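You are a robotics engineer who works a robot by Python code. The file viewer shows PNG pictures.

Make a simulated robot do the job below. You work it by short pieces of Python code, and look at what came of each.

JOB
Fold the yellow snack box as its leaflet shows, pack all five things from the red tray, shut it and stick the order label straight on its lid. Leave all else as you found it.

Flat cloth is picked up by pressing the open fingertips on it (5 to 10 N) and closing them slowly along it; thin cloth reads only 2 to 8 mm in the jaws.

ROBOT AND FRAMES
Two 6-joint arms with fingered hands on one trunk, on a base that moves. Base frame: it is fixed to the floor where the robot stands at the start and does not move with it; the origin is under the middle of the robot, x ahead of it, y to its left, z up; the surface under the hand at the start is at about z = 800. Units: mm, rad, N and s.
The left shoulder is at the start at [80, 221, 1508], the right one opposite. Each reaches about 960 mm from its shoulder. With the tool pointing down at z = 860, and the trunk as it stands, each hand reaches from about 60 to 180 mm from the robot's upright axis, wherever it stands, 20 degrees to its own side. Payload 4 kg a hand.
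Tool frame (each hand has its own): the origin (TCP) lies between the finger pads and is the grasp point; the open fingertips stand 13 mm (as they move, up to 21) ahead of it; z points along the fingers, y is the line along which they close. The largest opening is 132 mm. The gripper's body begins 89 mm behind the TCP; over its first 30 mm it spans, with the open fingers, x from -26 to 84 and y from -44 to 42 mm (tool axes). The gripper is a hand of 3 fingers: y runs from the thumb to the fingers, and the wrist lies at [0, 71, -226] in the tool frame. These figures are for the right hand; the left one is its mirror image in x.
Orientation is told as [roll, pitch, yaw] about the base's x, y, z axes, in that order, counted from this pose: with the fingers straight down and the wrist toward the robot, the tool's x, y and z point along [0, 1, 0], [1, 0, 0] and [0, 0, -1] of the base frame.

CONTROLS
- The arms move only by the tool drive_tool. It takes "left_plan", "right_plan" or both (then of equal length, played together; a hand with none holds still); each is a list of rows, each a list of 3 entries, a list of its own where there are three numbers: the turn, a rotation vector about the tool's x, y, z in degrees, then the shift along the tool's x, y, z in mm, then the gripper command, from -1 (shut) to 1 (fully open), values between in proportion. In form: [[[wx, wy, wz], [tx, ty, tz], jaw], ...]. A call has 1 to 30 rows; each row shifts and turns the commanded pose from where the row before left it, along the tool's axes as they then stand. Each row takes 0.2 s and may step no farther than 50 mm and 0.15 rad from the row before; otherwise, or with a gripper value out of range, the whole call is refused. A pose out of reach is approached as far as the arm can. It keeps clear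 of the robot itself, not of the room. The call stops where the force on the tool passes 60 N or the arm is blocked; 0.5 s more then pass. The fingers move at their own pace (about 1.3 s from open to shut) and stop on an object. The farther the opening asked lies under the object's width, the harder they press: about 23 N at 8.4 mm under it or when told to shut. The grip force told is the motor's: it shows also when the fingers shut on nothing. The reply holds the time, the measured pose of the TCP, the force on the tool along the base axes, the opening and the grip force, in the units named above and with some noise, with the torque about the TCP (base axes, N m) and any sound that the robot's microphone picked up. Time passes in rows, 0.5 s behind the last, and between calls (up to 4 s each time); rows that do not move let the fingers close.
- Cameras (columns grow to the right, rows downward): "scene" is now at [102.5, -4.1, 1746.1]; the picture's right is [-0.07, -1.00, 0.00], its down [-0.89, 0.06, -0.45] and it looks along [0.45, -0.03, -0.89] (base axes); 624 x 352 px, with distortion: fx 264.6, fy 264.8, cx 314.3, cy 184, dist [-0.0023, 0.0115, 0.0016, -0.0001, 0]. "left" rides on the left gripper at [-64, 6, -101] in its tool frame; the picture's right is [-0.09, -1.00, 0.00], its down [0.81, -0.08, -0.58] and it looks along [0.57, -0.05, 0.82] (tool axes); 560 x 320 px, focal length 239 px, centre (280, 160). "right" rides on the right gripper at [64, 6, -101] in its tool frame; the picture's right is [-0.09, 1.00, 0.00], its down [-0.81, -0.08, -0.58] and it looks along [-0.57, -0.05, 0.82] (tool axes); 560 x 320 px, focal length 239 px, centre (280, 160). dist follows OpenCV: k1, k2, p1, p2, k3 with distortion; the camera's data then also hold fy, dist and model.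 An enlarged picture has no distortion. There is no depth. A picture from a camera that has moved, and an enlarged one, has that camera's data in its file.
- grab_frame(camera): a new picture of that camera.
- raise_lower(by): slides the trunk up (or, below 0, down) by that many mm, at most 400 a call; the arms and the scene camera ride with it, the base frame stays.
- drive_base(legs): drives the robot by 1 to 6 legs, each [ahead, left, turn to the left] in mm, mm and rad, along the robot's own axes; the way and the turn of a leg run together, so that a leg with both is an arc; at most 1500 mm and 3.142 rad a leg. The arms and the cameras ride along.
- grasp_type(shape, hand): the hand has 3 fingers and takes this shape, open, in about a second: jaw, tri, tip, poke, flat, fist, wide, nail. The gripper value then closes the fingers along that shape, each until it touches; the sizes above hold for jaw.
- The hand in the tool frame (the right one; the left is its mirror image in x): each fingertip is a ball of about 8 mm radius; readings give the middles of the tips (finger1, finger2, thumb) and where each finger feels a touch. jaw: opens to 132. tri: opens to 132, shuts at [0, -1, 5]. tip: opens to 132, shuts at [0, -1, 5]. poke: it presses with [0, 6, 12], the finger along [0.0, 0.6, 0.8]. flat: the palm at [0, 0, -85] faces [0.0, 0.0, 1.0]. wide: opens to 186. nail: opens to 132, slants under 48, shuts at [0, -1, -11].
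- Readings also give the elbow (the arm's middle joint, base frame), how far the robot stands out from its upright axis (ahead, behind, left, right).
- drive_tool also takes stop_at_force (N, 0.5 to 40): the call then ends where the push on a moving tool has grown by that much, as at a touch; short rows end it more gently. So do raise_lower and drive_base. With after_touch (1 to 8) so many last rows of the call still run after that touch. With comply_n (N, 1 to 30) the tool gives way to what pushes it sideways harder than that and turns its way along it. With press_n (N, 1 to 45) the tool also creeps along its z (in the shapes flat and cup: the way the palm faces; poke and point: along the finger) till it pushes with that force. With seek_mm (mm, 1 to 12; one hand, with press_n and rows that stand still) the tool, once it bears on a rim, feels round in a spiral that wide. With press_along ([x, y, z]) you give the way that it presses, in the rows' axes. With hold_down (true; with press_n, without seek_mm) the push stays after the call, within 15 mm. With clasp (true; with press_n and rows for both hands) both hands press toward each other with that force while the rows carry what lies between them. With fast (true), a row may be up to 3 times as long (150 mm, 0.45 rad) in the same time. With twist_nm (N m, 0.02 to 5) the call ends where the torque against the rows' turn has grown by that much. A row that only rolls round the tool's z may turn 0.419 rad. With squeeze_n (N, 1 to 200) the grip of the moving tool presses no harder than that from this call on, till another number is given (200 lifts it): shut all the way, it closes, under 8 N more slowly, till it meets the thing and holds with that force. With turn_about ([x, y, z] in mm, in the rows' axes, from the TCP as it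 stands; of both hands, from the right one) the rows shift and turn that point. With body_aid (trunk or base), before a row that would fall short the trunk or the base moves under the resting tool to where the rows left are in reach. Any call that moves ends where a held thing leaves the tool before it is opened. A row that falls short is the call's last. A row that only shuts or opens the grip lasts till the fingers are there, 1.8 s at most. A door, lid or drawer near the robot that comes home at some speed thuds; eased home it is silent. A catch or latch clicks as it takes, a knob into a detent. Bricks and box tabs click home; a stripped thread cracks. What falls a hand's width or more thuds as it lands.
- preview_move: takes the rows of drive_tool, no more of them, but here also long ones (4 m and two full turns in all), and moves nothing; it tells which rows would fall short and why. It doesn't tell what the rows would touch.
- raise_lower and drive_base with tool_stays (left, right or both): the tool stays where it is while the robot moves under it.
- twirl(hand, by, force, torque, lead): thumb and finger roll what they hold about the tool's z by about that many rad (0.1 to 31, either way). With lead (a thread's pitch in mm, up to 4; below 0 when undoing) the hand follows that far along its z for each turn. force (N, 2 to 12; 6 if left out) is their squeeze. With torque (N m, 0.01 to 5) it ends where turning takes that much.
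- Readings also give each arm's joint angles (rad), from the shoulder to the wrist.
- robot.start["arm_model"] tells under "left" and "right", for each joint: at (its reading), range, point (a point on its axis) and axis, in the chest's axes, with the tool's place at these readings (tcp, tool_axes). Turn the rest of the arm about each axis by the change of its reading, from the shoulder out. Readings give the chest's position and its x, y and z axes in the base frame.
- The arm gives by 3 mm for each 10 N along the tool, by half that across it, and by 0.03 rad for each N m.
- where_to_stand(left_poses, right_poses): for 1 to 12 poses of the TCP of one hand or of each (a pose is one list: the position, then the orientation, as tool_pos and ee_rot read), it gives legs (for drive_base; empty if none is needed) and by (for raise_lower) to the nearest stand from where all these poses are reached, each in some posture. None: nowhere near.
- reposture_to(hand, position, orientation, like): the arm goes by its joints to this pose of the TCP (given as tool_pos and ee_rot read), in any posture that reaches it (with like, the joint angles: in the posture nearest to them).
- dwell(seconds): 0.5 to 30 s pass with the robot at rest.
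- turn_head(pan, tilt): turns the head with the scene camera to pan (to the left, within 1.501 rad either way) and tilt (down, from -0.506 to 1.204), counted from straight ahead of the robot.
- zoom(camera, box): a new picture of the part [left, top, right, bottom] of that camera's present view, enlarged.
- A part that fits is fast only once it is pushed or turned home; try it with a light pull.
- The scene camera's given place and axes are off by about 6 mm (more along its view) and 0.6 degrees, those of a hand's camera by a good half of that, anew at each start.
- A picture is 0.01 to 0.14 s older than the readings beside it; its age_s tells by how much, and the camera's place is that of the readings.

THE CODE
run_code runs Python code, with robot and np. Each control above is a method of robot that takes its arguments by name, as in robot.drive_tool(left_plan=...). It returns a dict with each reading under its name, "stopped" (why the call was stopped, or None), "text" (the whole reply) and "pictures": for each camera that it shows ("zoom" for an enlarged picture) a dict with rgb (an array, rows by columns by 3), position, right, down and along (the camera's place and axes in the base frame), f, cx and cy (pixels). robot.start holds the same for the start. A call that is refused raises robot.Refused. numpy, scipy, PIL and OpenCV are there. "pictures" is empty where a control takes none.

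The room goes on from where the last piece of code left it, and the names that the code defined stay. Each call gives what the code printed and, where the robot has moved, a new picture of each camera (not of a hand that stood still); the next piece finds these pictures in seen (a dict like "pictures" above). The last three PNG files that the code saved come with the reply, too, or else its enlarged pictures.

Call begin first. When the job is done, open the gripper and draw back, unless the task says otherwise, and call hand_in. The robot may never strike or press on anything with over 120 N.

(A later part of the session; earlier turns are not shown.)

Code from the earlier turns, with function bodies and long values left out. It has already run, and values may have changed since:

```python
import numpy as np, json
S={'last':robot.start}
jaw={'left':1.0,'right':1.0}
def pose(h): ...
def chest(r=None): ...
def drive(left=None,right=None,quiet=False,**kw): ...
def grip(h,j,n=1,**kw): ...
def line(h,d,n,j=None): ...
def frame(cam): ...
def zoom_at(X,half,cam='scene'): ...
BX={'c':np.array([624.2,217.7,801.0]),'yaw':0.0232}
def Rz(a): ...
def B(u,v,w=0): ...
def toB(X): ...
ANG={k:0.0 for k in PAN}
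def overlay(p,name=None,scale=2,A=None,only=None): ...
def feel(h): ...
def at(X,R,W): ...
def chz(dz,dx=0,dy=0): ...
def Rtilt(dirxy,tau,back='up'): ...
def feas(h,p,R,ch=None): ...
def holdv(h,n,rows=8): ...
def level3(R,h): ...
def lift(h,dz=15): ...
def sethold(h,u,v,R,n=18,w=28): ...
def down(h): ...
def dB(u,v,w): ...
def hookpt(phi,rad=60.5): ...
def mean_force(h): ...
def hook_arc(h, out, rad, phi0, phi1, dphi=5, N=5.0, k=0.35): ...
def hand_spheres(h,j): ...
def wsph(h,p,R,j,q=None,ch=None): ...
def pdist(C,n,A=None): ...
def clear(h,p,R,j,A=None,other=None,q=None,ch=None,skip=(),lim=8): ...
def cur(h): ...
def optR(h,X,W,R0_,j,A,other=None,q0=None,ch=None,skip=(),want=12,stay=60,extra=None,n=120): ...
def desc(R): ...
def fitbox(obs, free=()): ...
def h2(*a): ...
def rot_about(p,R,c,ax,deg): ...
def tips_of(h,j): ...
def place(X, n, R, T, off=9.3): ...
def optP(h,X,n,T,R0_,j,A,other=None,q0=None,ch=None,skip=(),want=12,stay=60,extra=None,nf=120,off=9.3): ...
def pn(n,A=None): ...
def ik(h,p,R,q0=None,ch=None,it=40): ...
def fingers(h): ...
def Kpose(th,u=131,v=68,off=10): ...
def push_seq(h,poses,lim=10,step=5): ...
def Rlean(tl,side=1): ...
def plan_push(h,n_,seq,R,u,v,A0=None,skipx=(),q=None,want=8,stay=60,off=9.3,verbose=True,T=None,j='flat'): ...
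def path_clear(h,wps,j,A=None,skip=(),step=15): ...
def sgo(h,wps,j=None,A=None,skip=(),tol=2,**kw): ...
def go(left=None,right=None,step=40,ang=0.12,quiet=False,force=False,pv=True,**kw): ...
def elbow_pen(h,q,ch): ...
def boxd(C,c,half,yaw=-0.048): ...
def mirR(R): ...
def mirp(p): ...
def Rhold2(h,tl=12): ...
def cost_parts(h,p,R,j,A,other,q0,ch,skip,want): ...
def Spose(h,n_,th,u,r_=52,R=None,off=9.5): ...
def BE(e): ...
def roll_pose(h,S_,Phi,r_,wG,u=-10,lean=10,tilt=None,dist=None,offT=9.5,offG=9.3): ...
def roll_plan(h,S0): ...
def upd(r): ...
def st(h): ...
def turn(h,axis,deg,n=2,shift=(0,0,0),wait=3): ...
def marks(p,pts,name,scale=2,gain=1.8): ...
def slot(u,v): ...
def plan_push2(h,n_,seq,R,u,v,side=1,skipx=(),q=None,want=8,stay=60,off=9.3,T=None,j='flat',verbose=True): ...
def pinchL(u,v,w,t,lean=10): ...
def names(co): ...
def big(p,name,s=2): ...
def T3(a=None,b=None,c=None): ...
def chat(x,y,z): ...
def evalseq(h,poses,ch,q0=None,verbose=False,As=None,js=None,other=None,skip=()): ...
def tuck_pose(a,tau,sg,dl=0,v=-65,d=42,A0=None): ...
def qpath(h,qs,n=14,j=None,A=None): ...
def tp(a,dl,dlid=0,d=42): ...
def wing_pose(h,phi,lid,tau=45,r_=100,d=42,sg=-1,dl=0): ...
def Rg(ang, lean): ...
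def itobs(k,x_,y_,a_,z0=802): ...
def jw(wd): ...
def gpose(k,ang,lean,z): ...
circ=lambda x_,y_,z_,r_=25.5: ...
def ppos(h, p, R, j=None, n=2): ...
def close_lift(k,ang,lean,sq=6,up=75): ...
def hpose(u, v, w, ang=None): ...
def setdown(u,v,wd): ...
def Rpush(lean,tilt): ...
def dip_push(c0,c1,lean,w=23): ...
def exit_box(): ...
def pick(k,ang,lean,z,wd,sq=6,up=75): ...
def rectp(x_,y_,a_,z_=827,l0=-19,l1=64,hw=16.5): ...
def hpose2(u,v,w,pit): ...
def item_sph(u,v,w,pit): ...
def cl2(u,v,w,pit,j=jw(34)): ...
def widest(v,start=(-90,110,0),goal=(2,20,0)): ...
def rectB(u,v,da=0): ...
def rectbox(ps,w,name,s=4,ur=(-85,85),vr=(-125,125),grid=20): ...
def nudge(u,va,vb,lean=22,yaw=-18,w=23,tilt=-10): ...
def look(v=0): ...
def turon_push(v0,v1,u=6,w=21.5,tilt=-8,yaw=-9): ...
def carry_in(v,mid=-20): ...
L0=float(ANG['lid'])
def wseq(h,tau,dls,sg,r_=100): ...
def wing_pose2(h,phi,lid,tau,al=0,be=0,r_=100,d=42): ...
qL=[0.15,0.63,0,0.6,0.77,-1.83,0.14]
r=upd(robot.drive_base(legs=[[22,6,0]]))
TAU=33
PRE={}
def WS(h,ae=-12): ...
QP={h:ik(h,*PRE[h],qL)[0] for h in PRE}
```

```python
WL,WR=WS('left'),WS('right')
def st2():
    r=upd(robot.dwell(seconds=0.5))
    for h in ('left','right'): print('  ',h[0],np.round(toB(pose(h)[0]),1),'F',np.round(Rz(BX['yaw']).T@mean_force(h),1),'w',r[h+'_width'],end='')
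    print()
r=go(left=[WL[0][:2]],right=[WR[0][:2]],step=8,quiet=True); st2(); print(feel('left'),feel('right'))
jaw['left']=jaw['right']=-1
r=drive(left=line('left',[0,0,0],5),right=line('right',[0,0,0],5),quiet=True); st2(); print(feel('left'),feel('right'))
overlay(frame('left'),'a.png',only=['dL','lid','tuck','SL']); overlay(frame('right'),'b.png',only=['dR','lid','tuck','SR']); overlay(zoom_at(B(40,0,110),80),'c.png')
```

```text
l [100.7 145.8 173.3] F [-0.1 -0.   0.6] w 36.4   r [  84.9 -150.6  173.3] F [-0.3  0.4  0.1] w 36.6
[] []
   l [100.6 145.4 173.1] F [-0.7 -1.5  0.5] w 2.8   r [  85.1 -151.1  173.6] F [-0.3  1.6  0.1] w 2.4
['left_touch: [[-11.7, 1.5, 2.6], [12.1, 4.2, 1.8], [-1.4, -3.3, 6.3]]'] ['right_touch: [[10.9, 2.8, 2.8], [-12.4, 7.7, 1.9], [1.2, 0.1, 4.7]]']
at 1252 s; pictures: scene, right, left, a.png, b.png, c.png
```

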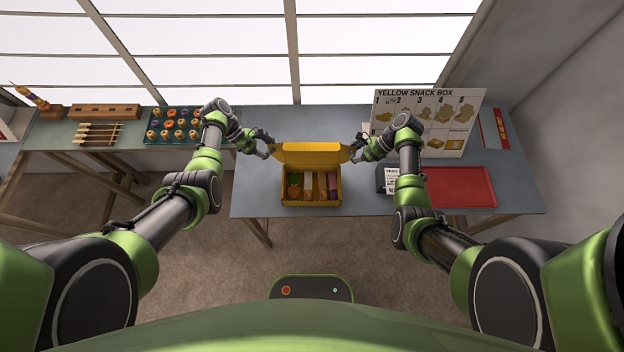

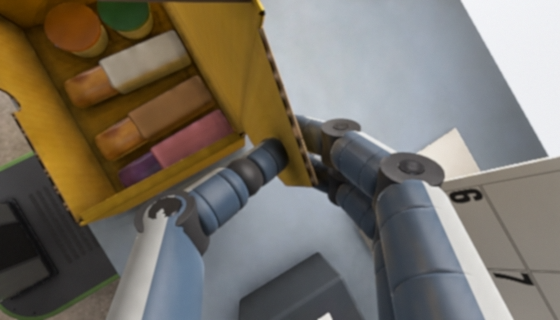

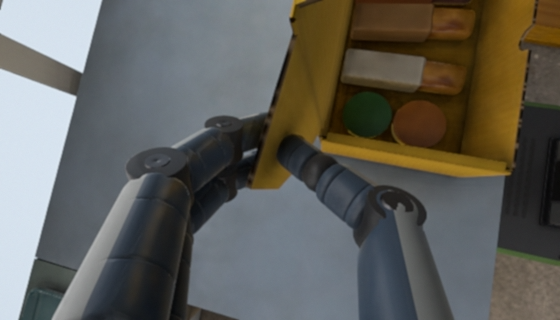

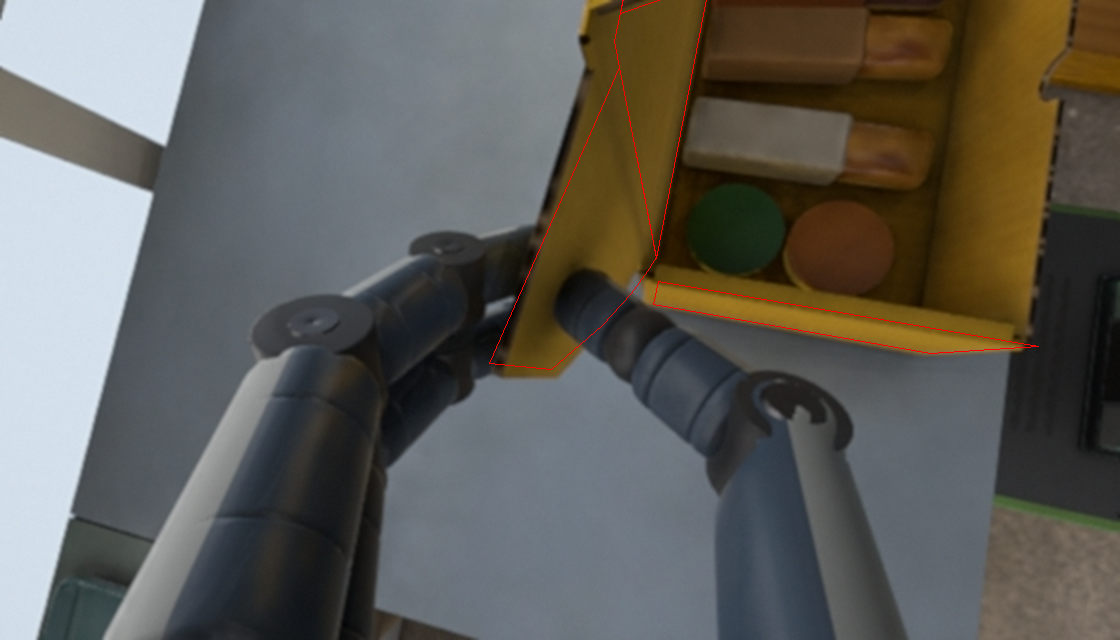

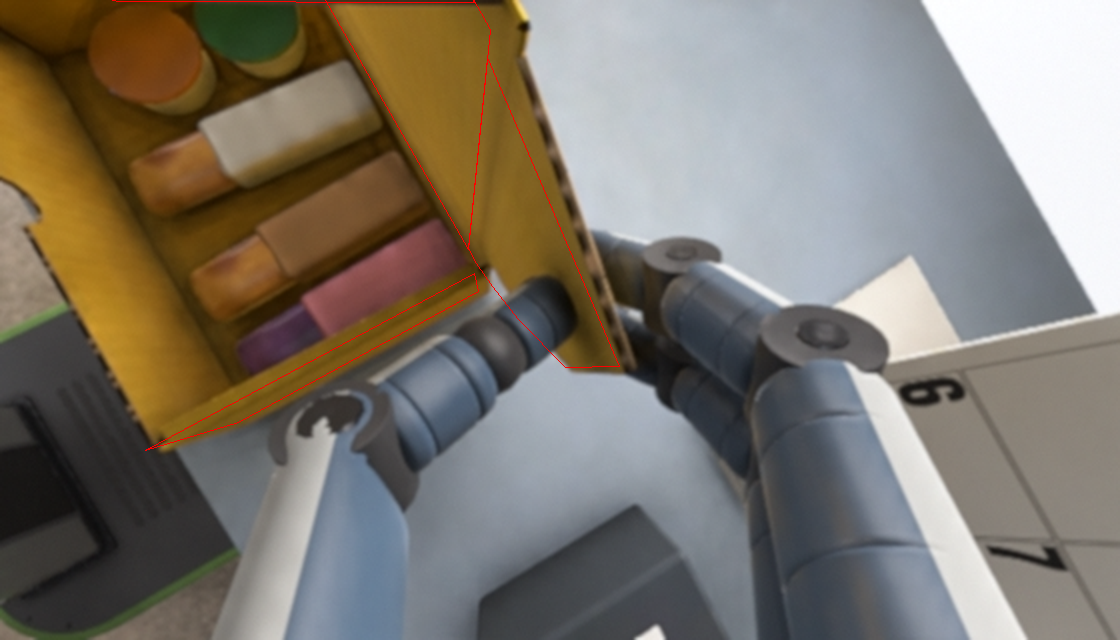

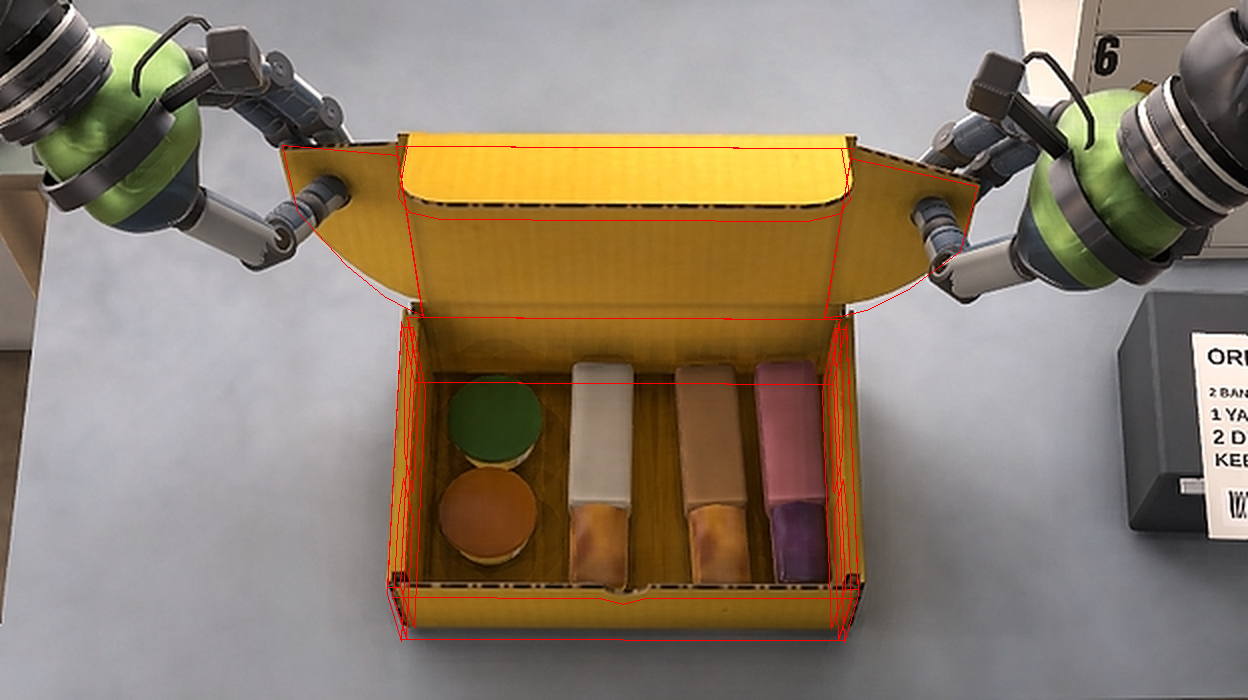

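```python
def step2(k,off=(0,0,0),lim=14,dv=0):
    o=dB(*off); r=go(left=[(WL[k][0]+o+dB(0,dv,0),WL[k][1])],right=[(WR[k][0]+o-dB(0,dv,0),WR[k][1])],step=4,ang=0.05,quiet=True)
    if r['stopped']: print('STOP',r['stopped']); return False
    print(k,end=''); st2(); return max(np.linalg.norm(mean_force(h)) for h in ('left','right'))<lim
for k in (1,2,3,4):
    if not step2(k): break
overlay(zoom_at(B(40,0,110),80),'c.png',A=WL[k][2])
```

```text
1   l [ 82.6 148.7 174.5] F [ 0.1 -2.5  0.1] w 3.6   r [  74.8 -144.   175.5] F [ 0.3  1.6 -0.4] w 3.3
2   l [ 68.  144.2 175.2] F [ 1.4 -2.7 -0.4] w 3.5   r [  62.9 -144.2  174.3] F [-0.5  2.9 -0.9] w 2.5
3   l [ 56.9 137.6 175.3] F [0.8 2.5 1.5] w 3.8   r [  54.3 -135.2  177.1] F [-0.6 -2.  -1.6] w 2.5
4   l [ 47.2 124.6 177.3] F [1.2 3.3 1.4] w 3.9   r [  50.5 -126.3  176.4] F [-0.8 -2.6 -2.2] w 2.5
at 1261 s; pictures: scene, right, left, c.png
```

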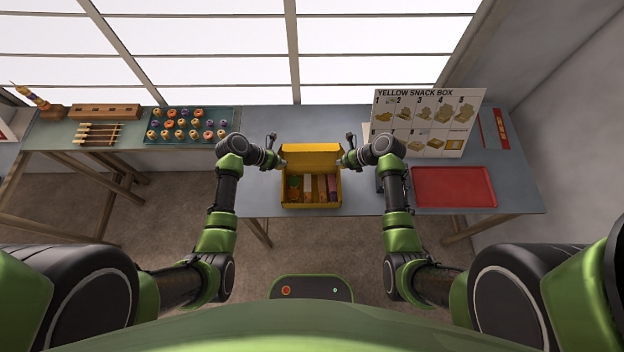

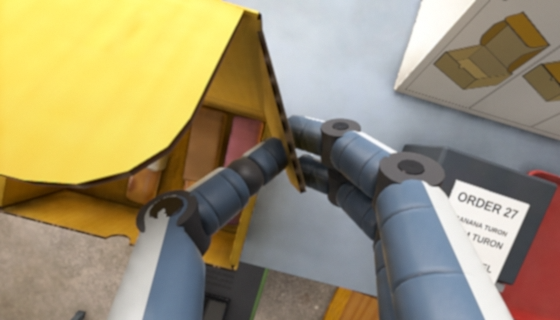

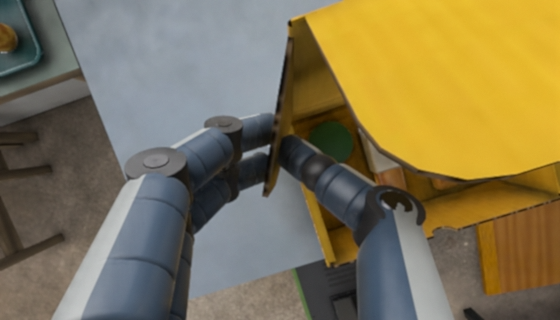

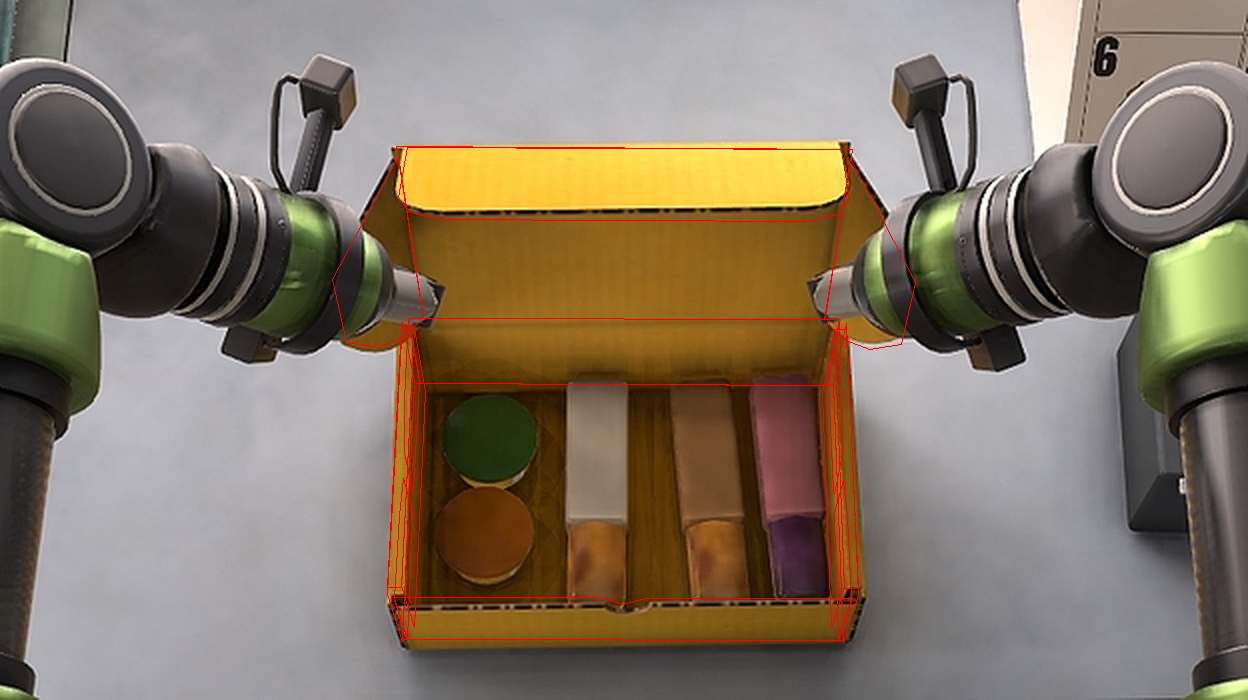

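```python
for k in (5,6):
    if not step2(k): break
CL,CR=frame('left'),frame('right'); CS=zoom_at(B(40,0,110),70)
overlay(CL,'a.png',A=WL[k][2],only=['dL','lid','TL']); overlay(CR,'b.png',A=WL[k][2],only=['dR','lid','TR']); overlay(CS,'c.png',A=WL[k][2],only=['dL','dR','lid','F'])
```

```text
5   l [ 44.5 115.2 177.4] F [0.2 2.1 2.7] w 3.7   r [  42.6 -112.6  178.1] F [ 0.4 -2.6 -1.3] w 2.5
6   l [ 43.8 102.5 178.1] F [0.9 4.4 2.3] w 3.6   r [  44.  -102.3  177.5] F [-1.2 -2.7 -0.9] w 2.6
at 1266 s; pictures: scene, right, left, a.png, b.png, c.png
```

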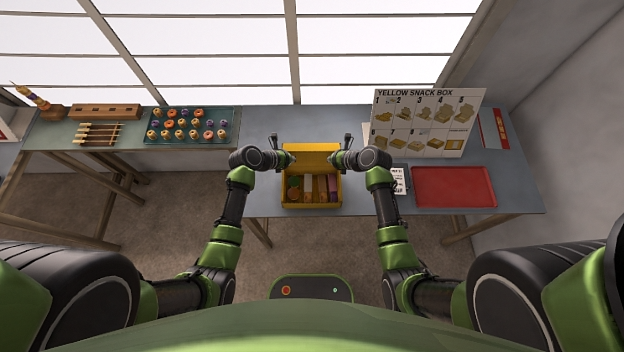

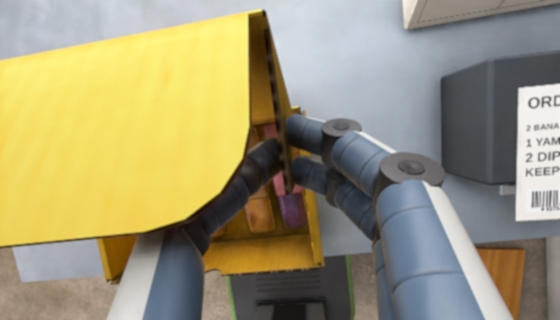

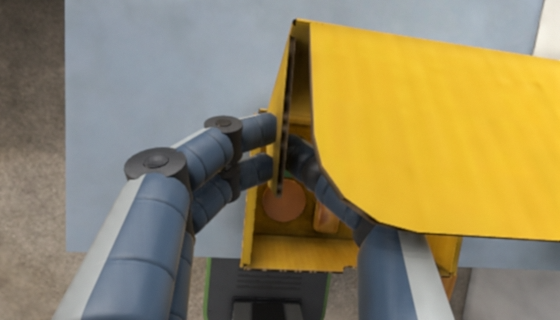

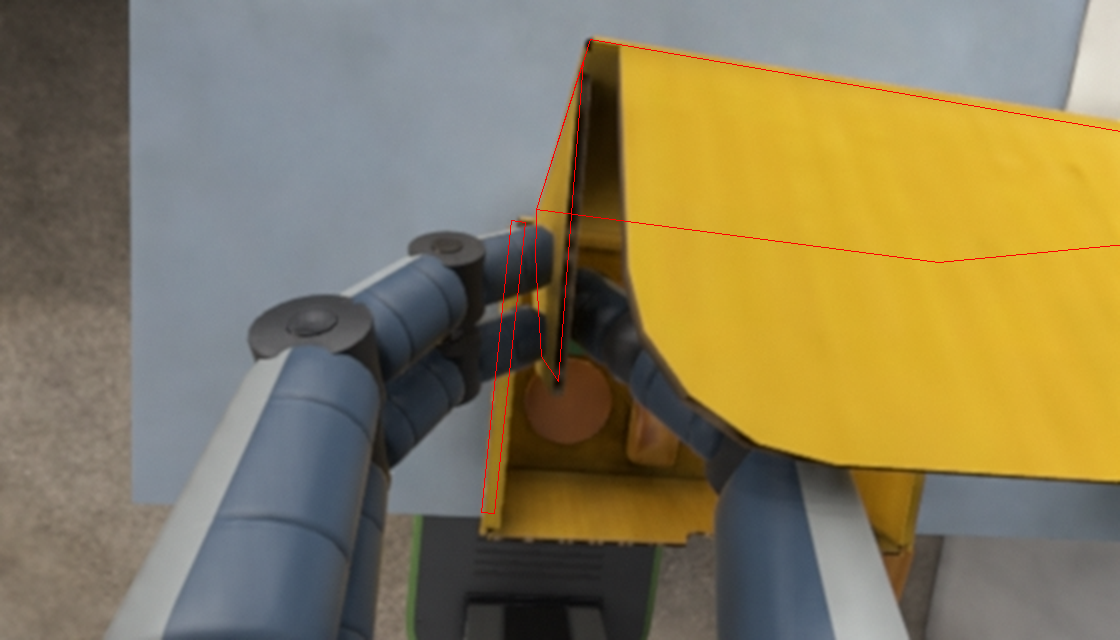

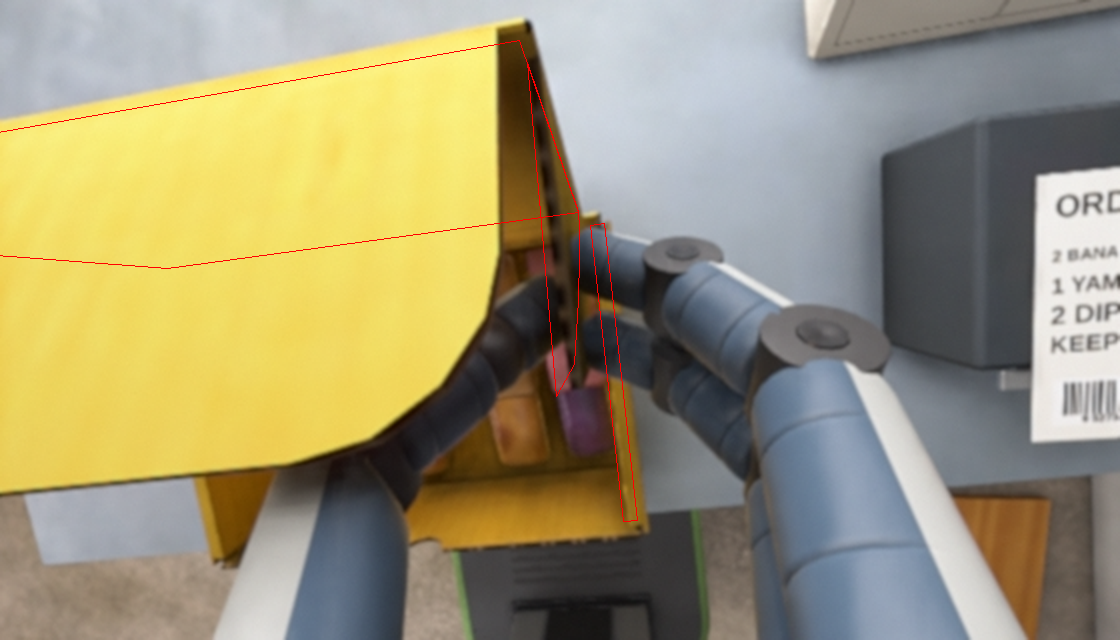

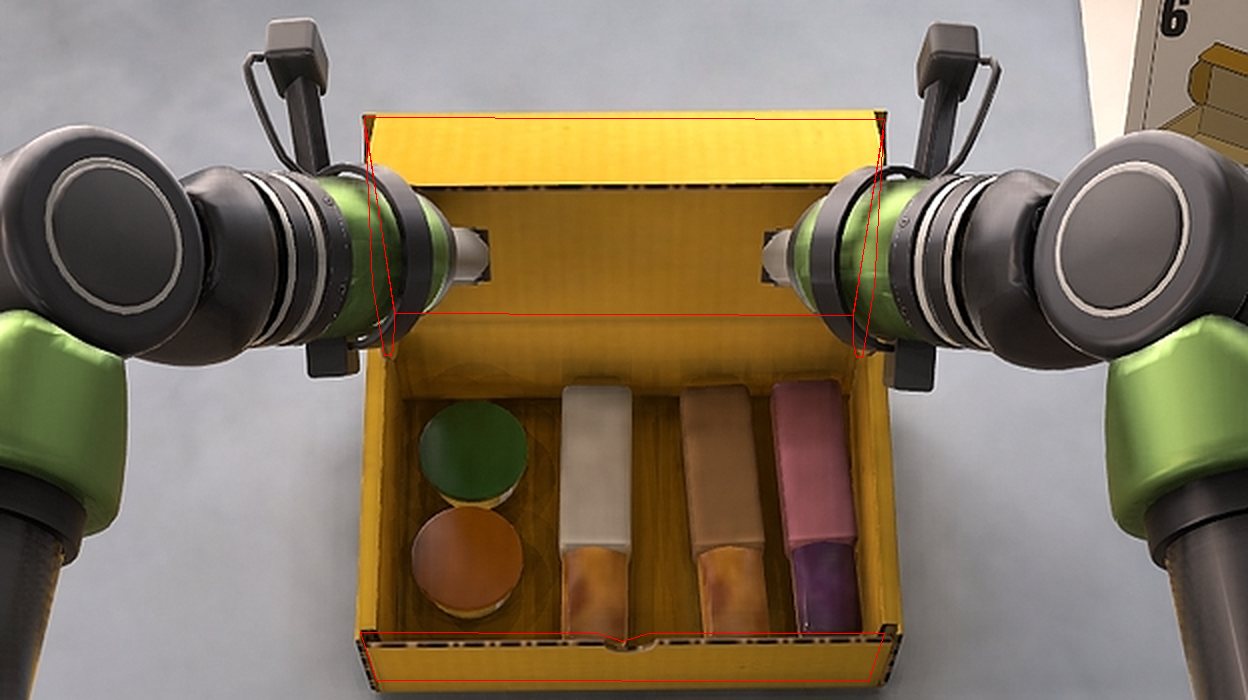

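```python
for k in (7,8,9):
    if not step2(k,lim=11): break
CL,CR=frame('left'),frame('right'); CS=zoom_at(B(10,0,90),70)
big(CL,'a.png'); big(CR,'b.png'); overlay(CS,'c.png',A=WL[k][2],only=['dL','dR','lid','F'])
```

```text
7   l [ 27.6 103.6 170.6] F [-0.2  3.5  3.7] w 3.4   r [  26.1 -101.3  171.8] F [-1.6 -2.5  2.1] w 2.5
8   l [ 14.3 101.6 163.1] F [0.8 4.  3.4] w 3.4   r [  14.6 -105.3  163.5] F [-2.2 -2.5  2.2] w 2.5
9   l [ -0.2 102.5 153.9] F [-1.5  3.   5. ] w 2.7   r [   1.1 -102.8  152.8] F [-0.4 -3.8  1.4] w 2.9
at 1272 s; pictures: scene, right, left, a.png, b.png, c.png
```

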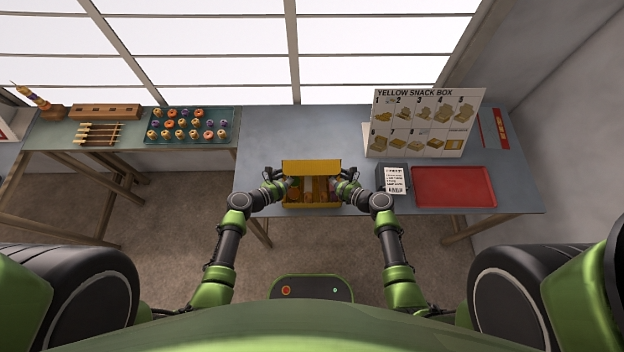

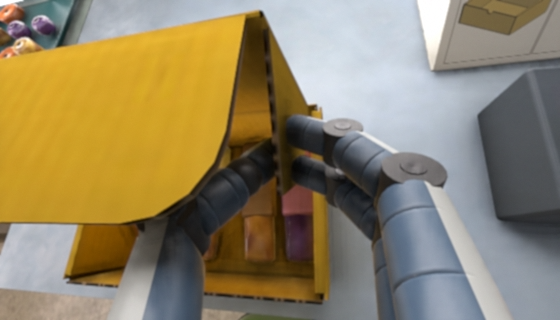

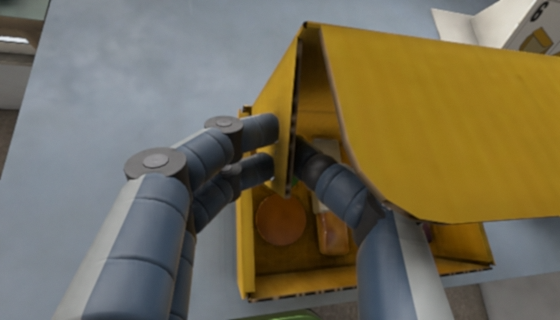

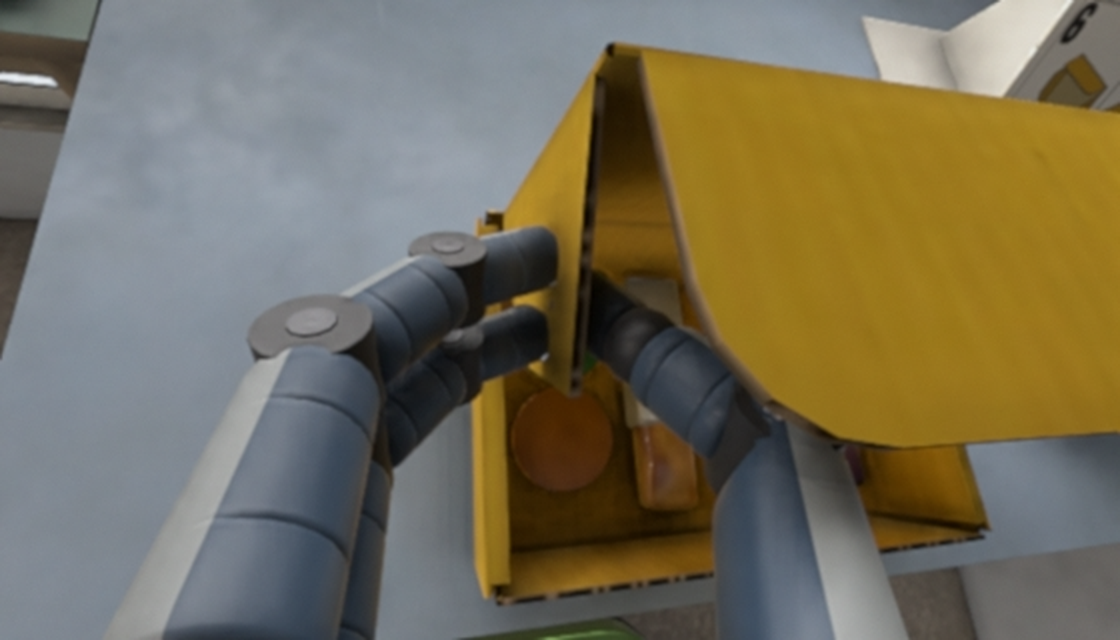

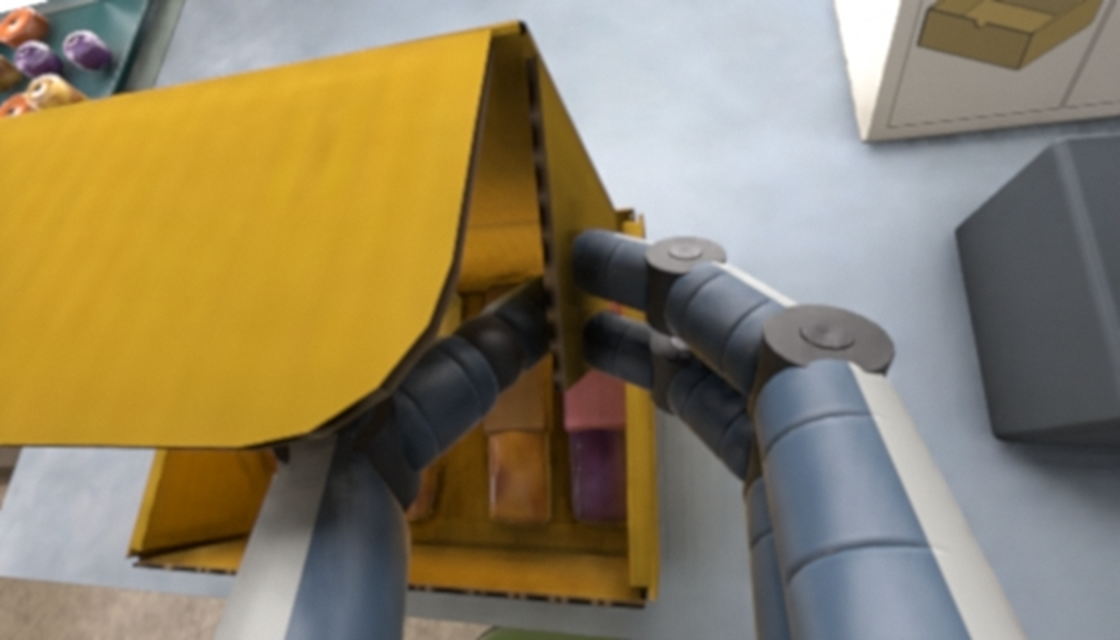

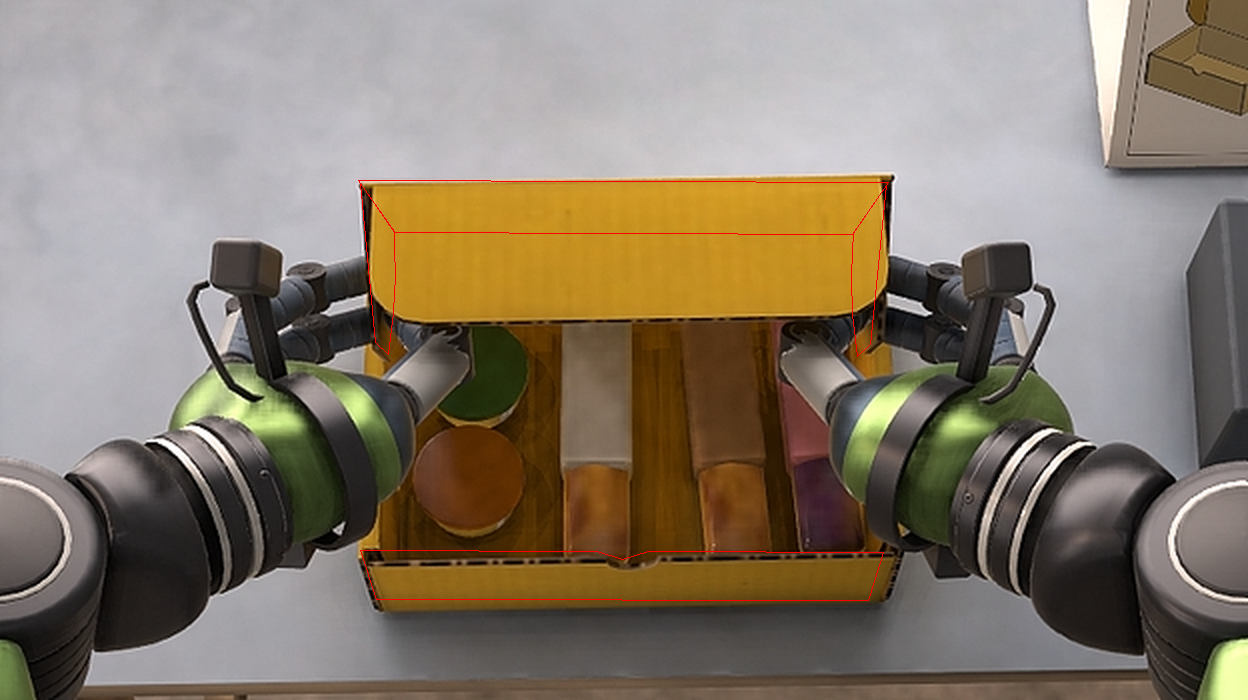

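```python
for k in (10,11,12):
    if not step2(k,lim=11): break
CL,CR=frame('left'),frame('right'); CS=zoom_at(B(0,0,90),70)
big(CL,'a.png'); big(CR,'b.png'); overlay(CS,'c.png',A=WL[k][2],only=['dL','dR','lid','F','tuck'])
```

```text
10   l [ -7.9 103.1 141.9] F [-2.6  3.9  5.5] w 3.7   r [  -8.2 -103.6  139.9] F [-0.9 -3.9  1.1] w 3.2
11   l [-18.  102.4 128.9] F [-1.5  3.5  6. ] w 4.1   r [ -18.1 -102.6  128.1] F [ 0.1 -3.6 -1.8] w 2.9
12   l [-25.5 103.1 115.1] F [-2.8  3.9  6.7] w 4.1   r [ -23.4 -102.1  115.3] F [ 0.5 -2.6 -2.6] w 2.9
at 1278 s; pictures: scene, right, left, a.png, b.png, c.png
```

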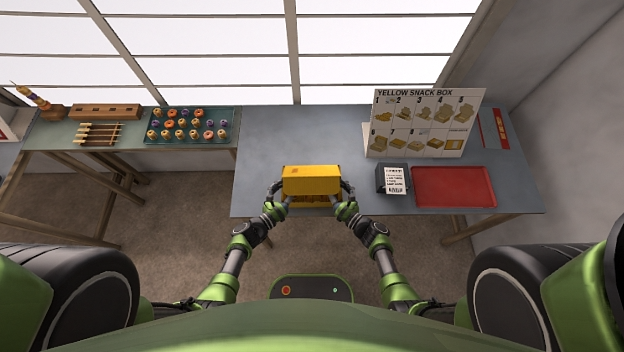

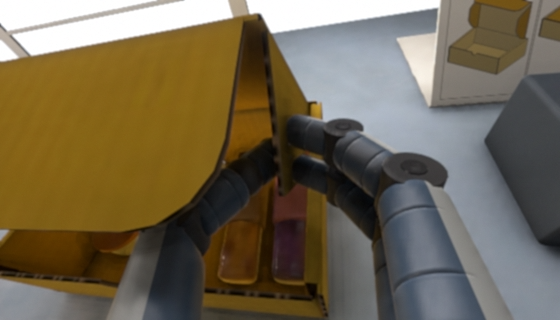

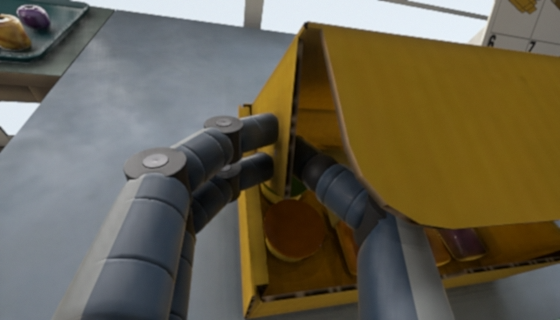

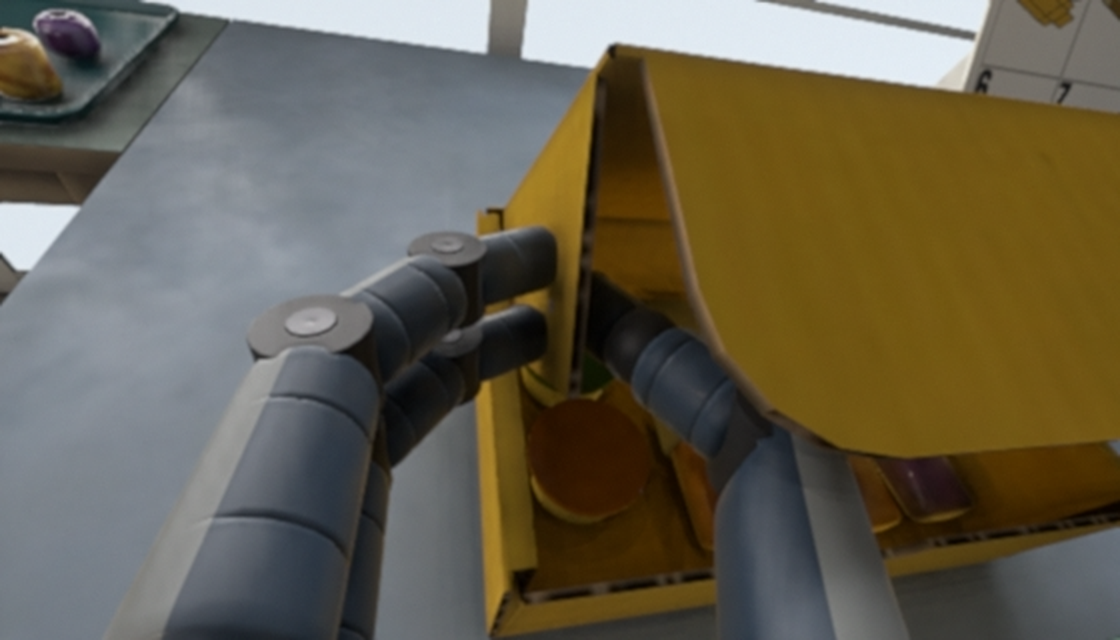

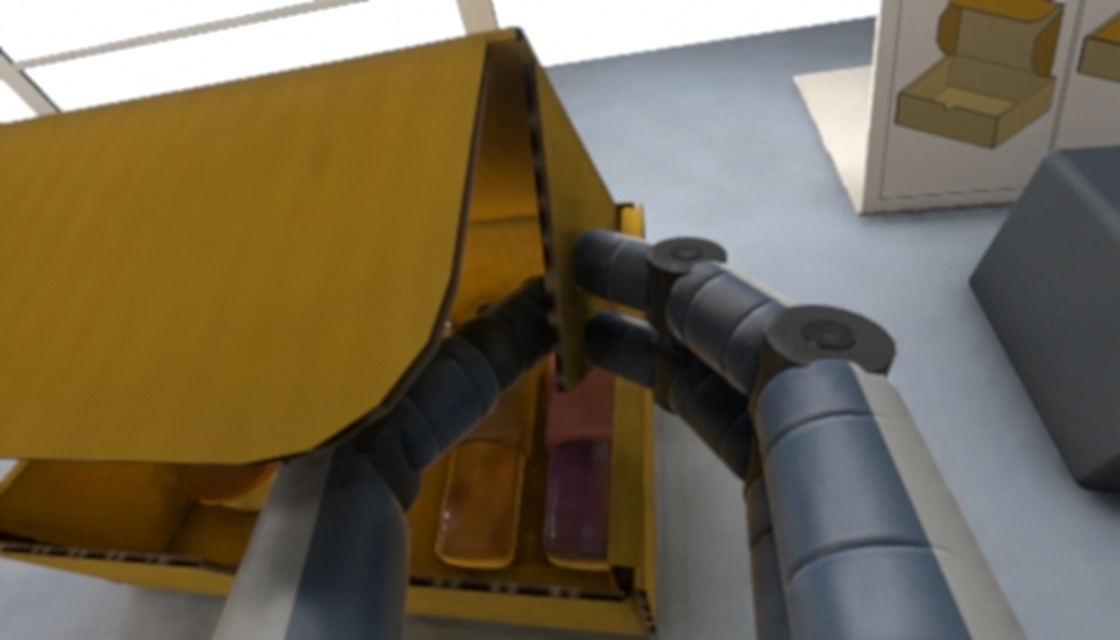

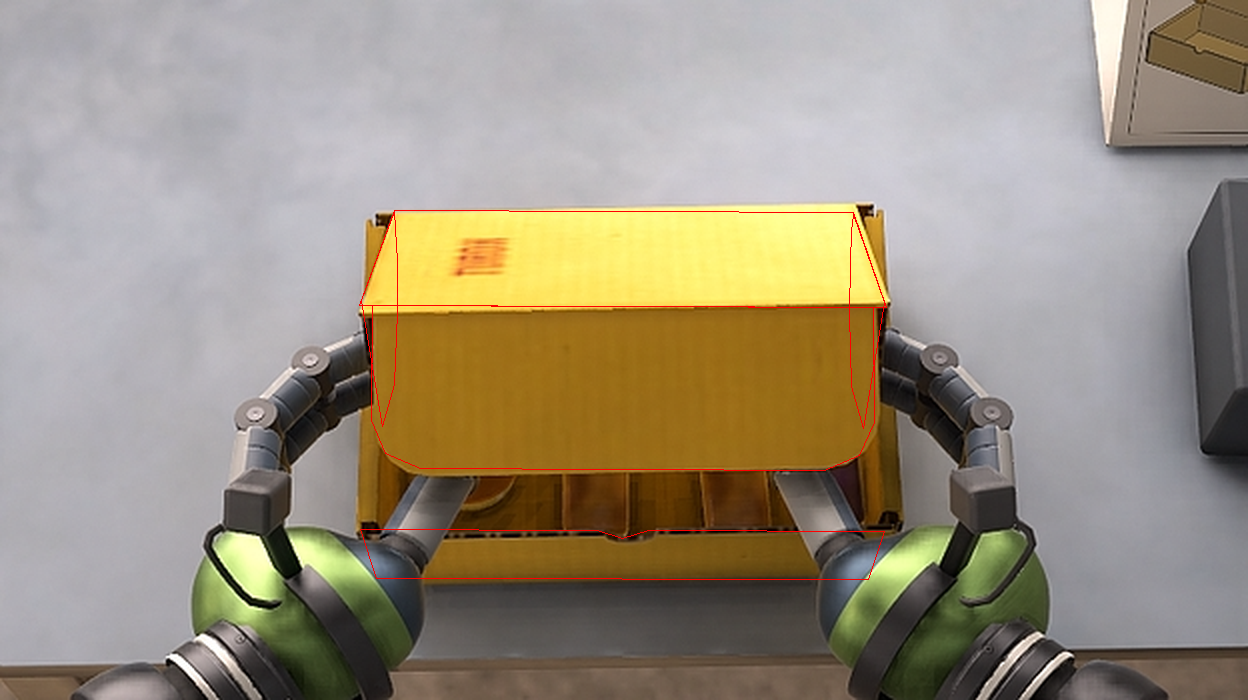

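```python
jaw['left']=jaw['right']=-0.72
r=drive(left=line('left',[0,0,0],5),right=line('right',[0,0,0],5),quiet=True); st2(); print(feel('left'),feel('right'))
r=drive(left=line('left',dB(-4,2,-7),3),right=line('right',dB(-4,-2,-7),3),quiet=True); st2(); print(feel('left'),feel('right'))
CL,CR=frame('left'),frame('right'); CS=zoom_at(B(0,0,90),70)
A=WL[12][2]; overlay(CL,'a.png',A=A,only=['dL','lid','tuck']); overlay(CR,'b.png',A=A,only=['dR','lid','tuck']); overlay(CS,'c.png',A=A,only=['dL','dR','lid','F','tuck'])
```

```text
l [-23.1 104.7 115.1] F [0.1 0.3 0. ] w 18.3   r [ -24.2 -103.3  115.4] F [-0.  -0.5 -0.1] w 17.5
[] []
   l [-27.1 104.6 107. ] F [0.1 0.2 0.2] w 18.3   r [ -26.  -102.5  110.6] F [ 0.1 -0.3  0. ] w 18.3
[] ['right_touch: [[11.3, 10.8, 5.5], -, -]']
at 1284 s; pictures: scene, right, left, a.png, b.png, c.png
```

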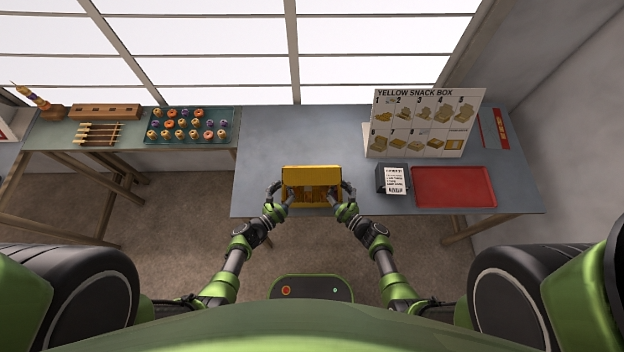

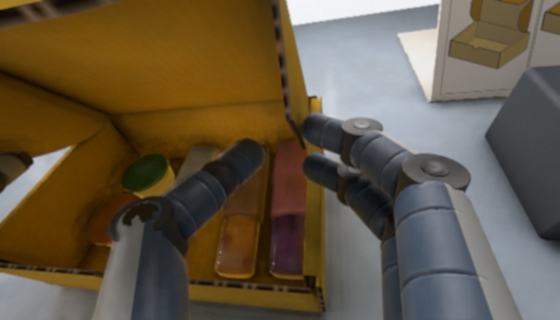

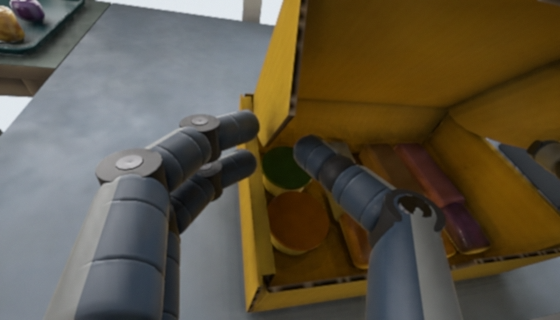

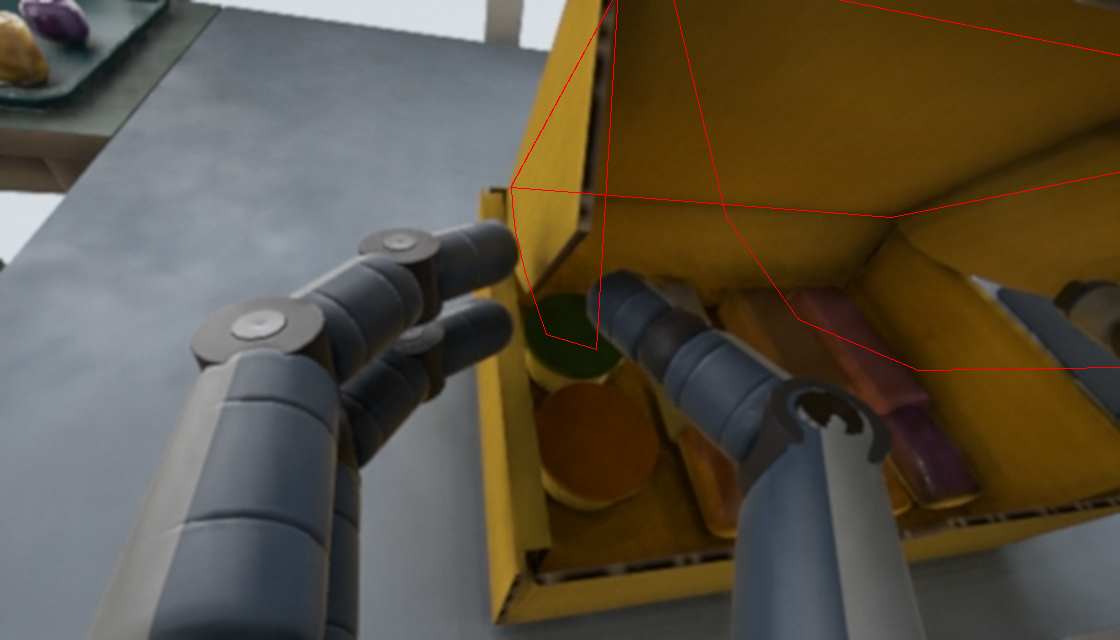

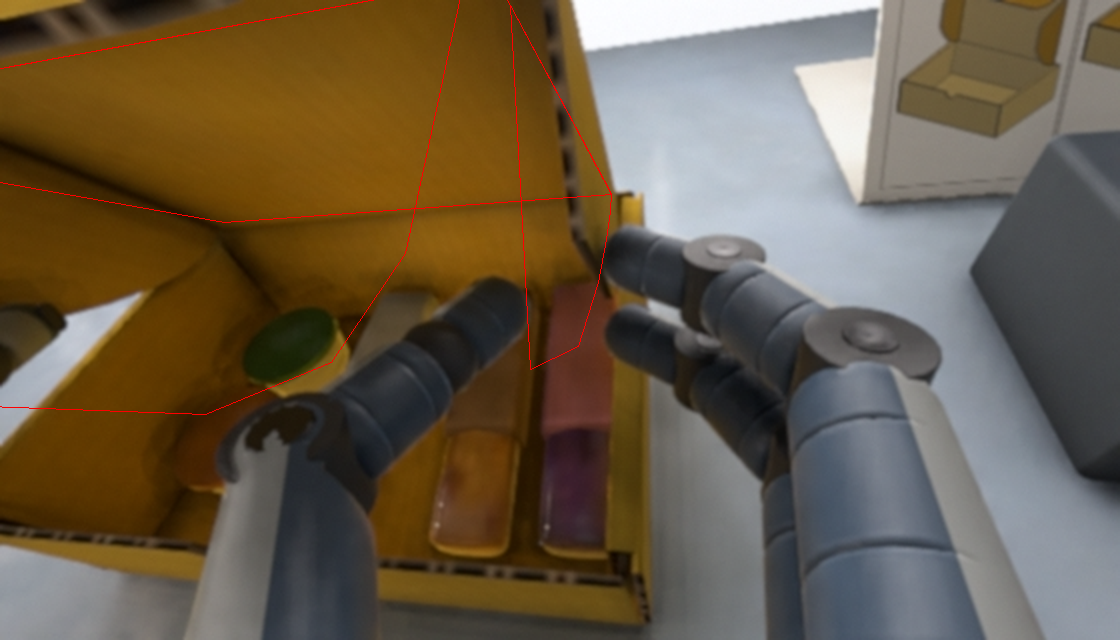

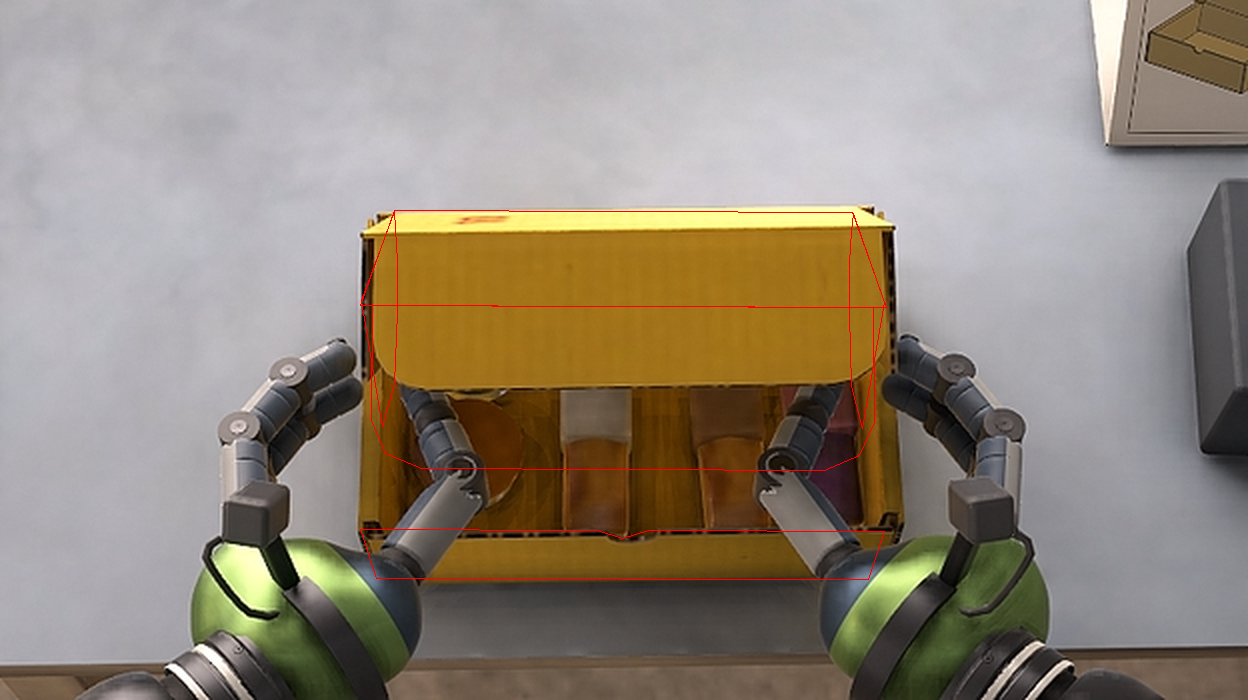

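```python
ANG.update(lid=32,dL=85,dR=85,tuck=66)
pl,Rl=pose('left'); pr,Rr=pose('right')
wl=[(pl+dB(-35,3,0),Rl),(pl+dB(-50,90,20),Rl)]; wr=[(pr+dB(-35,-3,0),Rr),(pr+dB(-50,-90,30),Rr)]
print(path_clear('left',wl,-0.72),path_clear('right',wr,-0.72))
r=go(left=wl,right=wr,step=10,quiet=True); st2()
CL,CR=frame('left'),frame('right'); CS=zoom_at(B(0,0,90),70)
big(CL,'a.png'); big(CR,'b.png'); big(CS,'c.png')
```

```text
{'dL': (6.1, 'ftip')} {'dR': (2.7, 'ftip')}
   l [-77.6 194.3 125.3] F [-0.   0.2  0. ] w 18.3   r [ -76.4 -191.6  140.1] F [-0.1  0.1 -0.2] w 17.1
at 1288 s; pictures: scene, right, left, a.png, b.png, c.png
```

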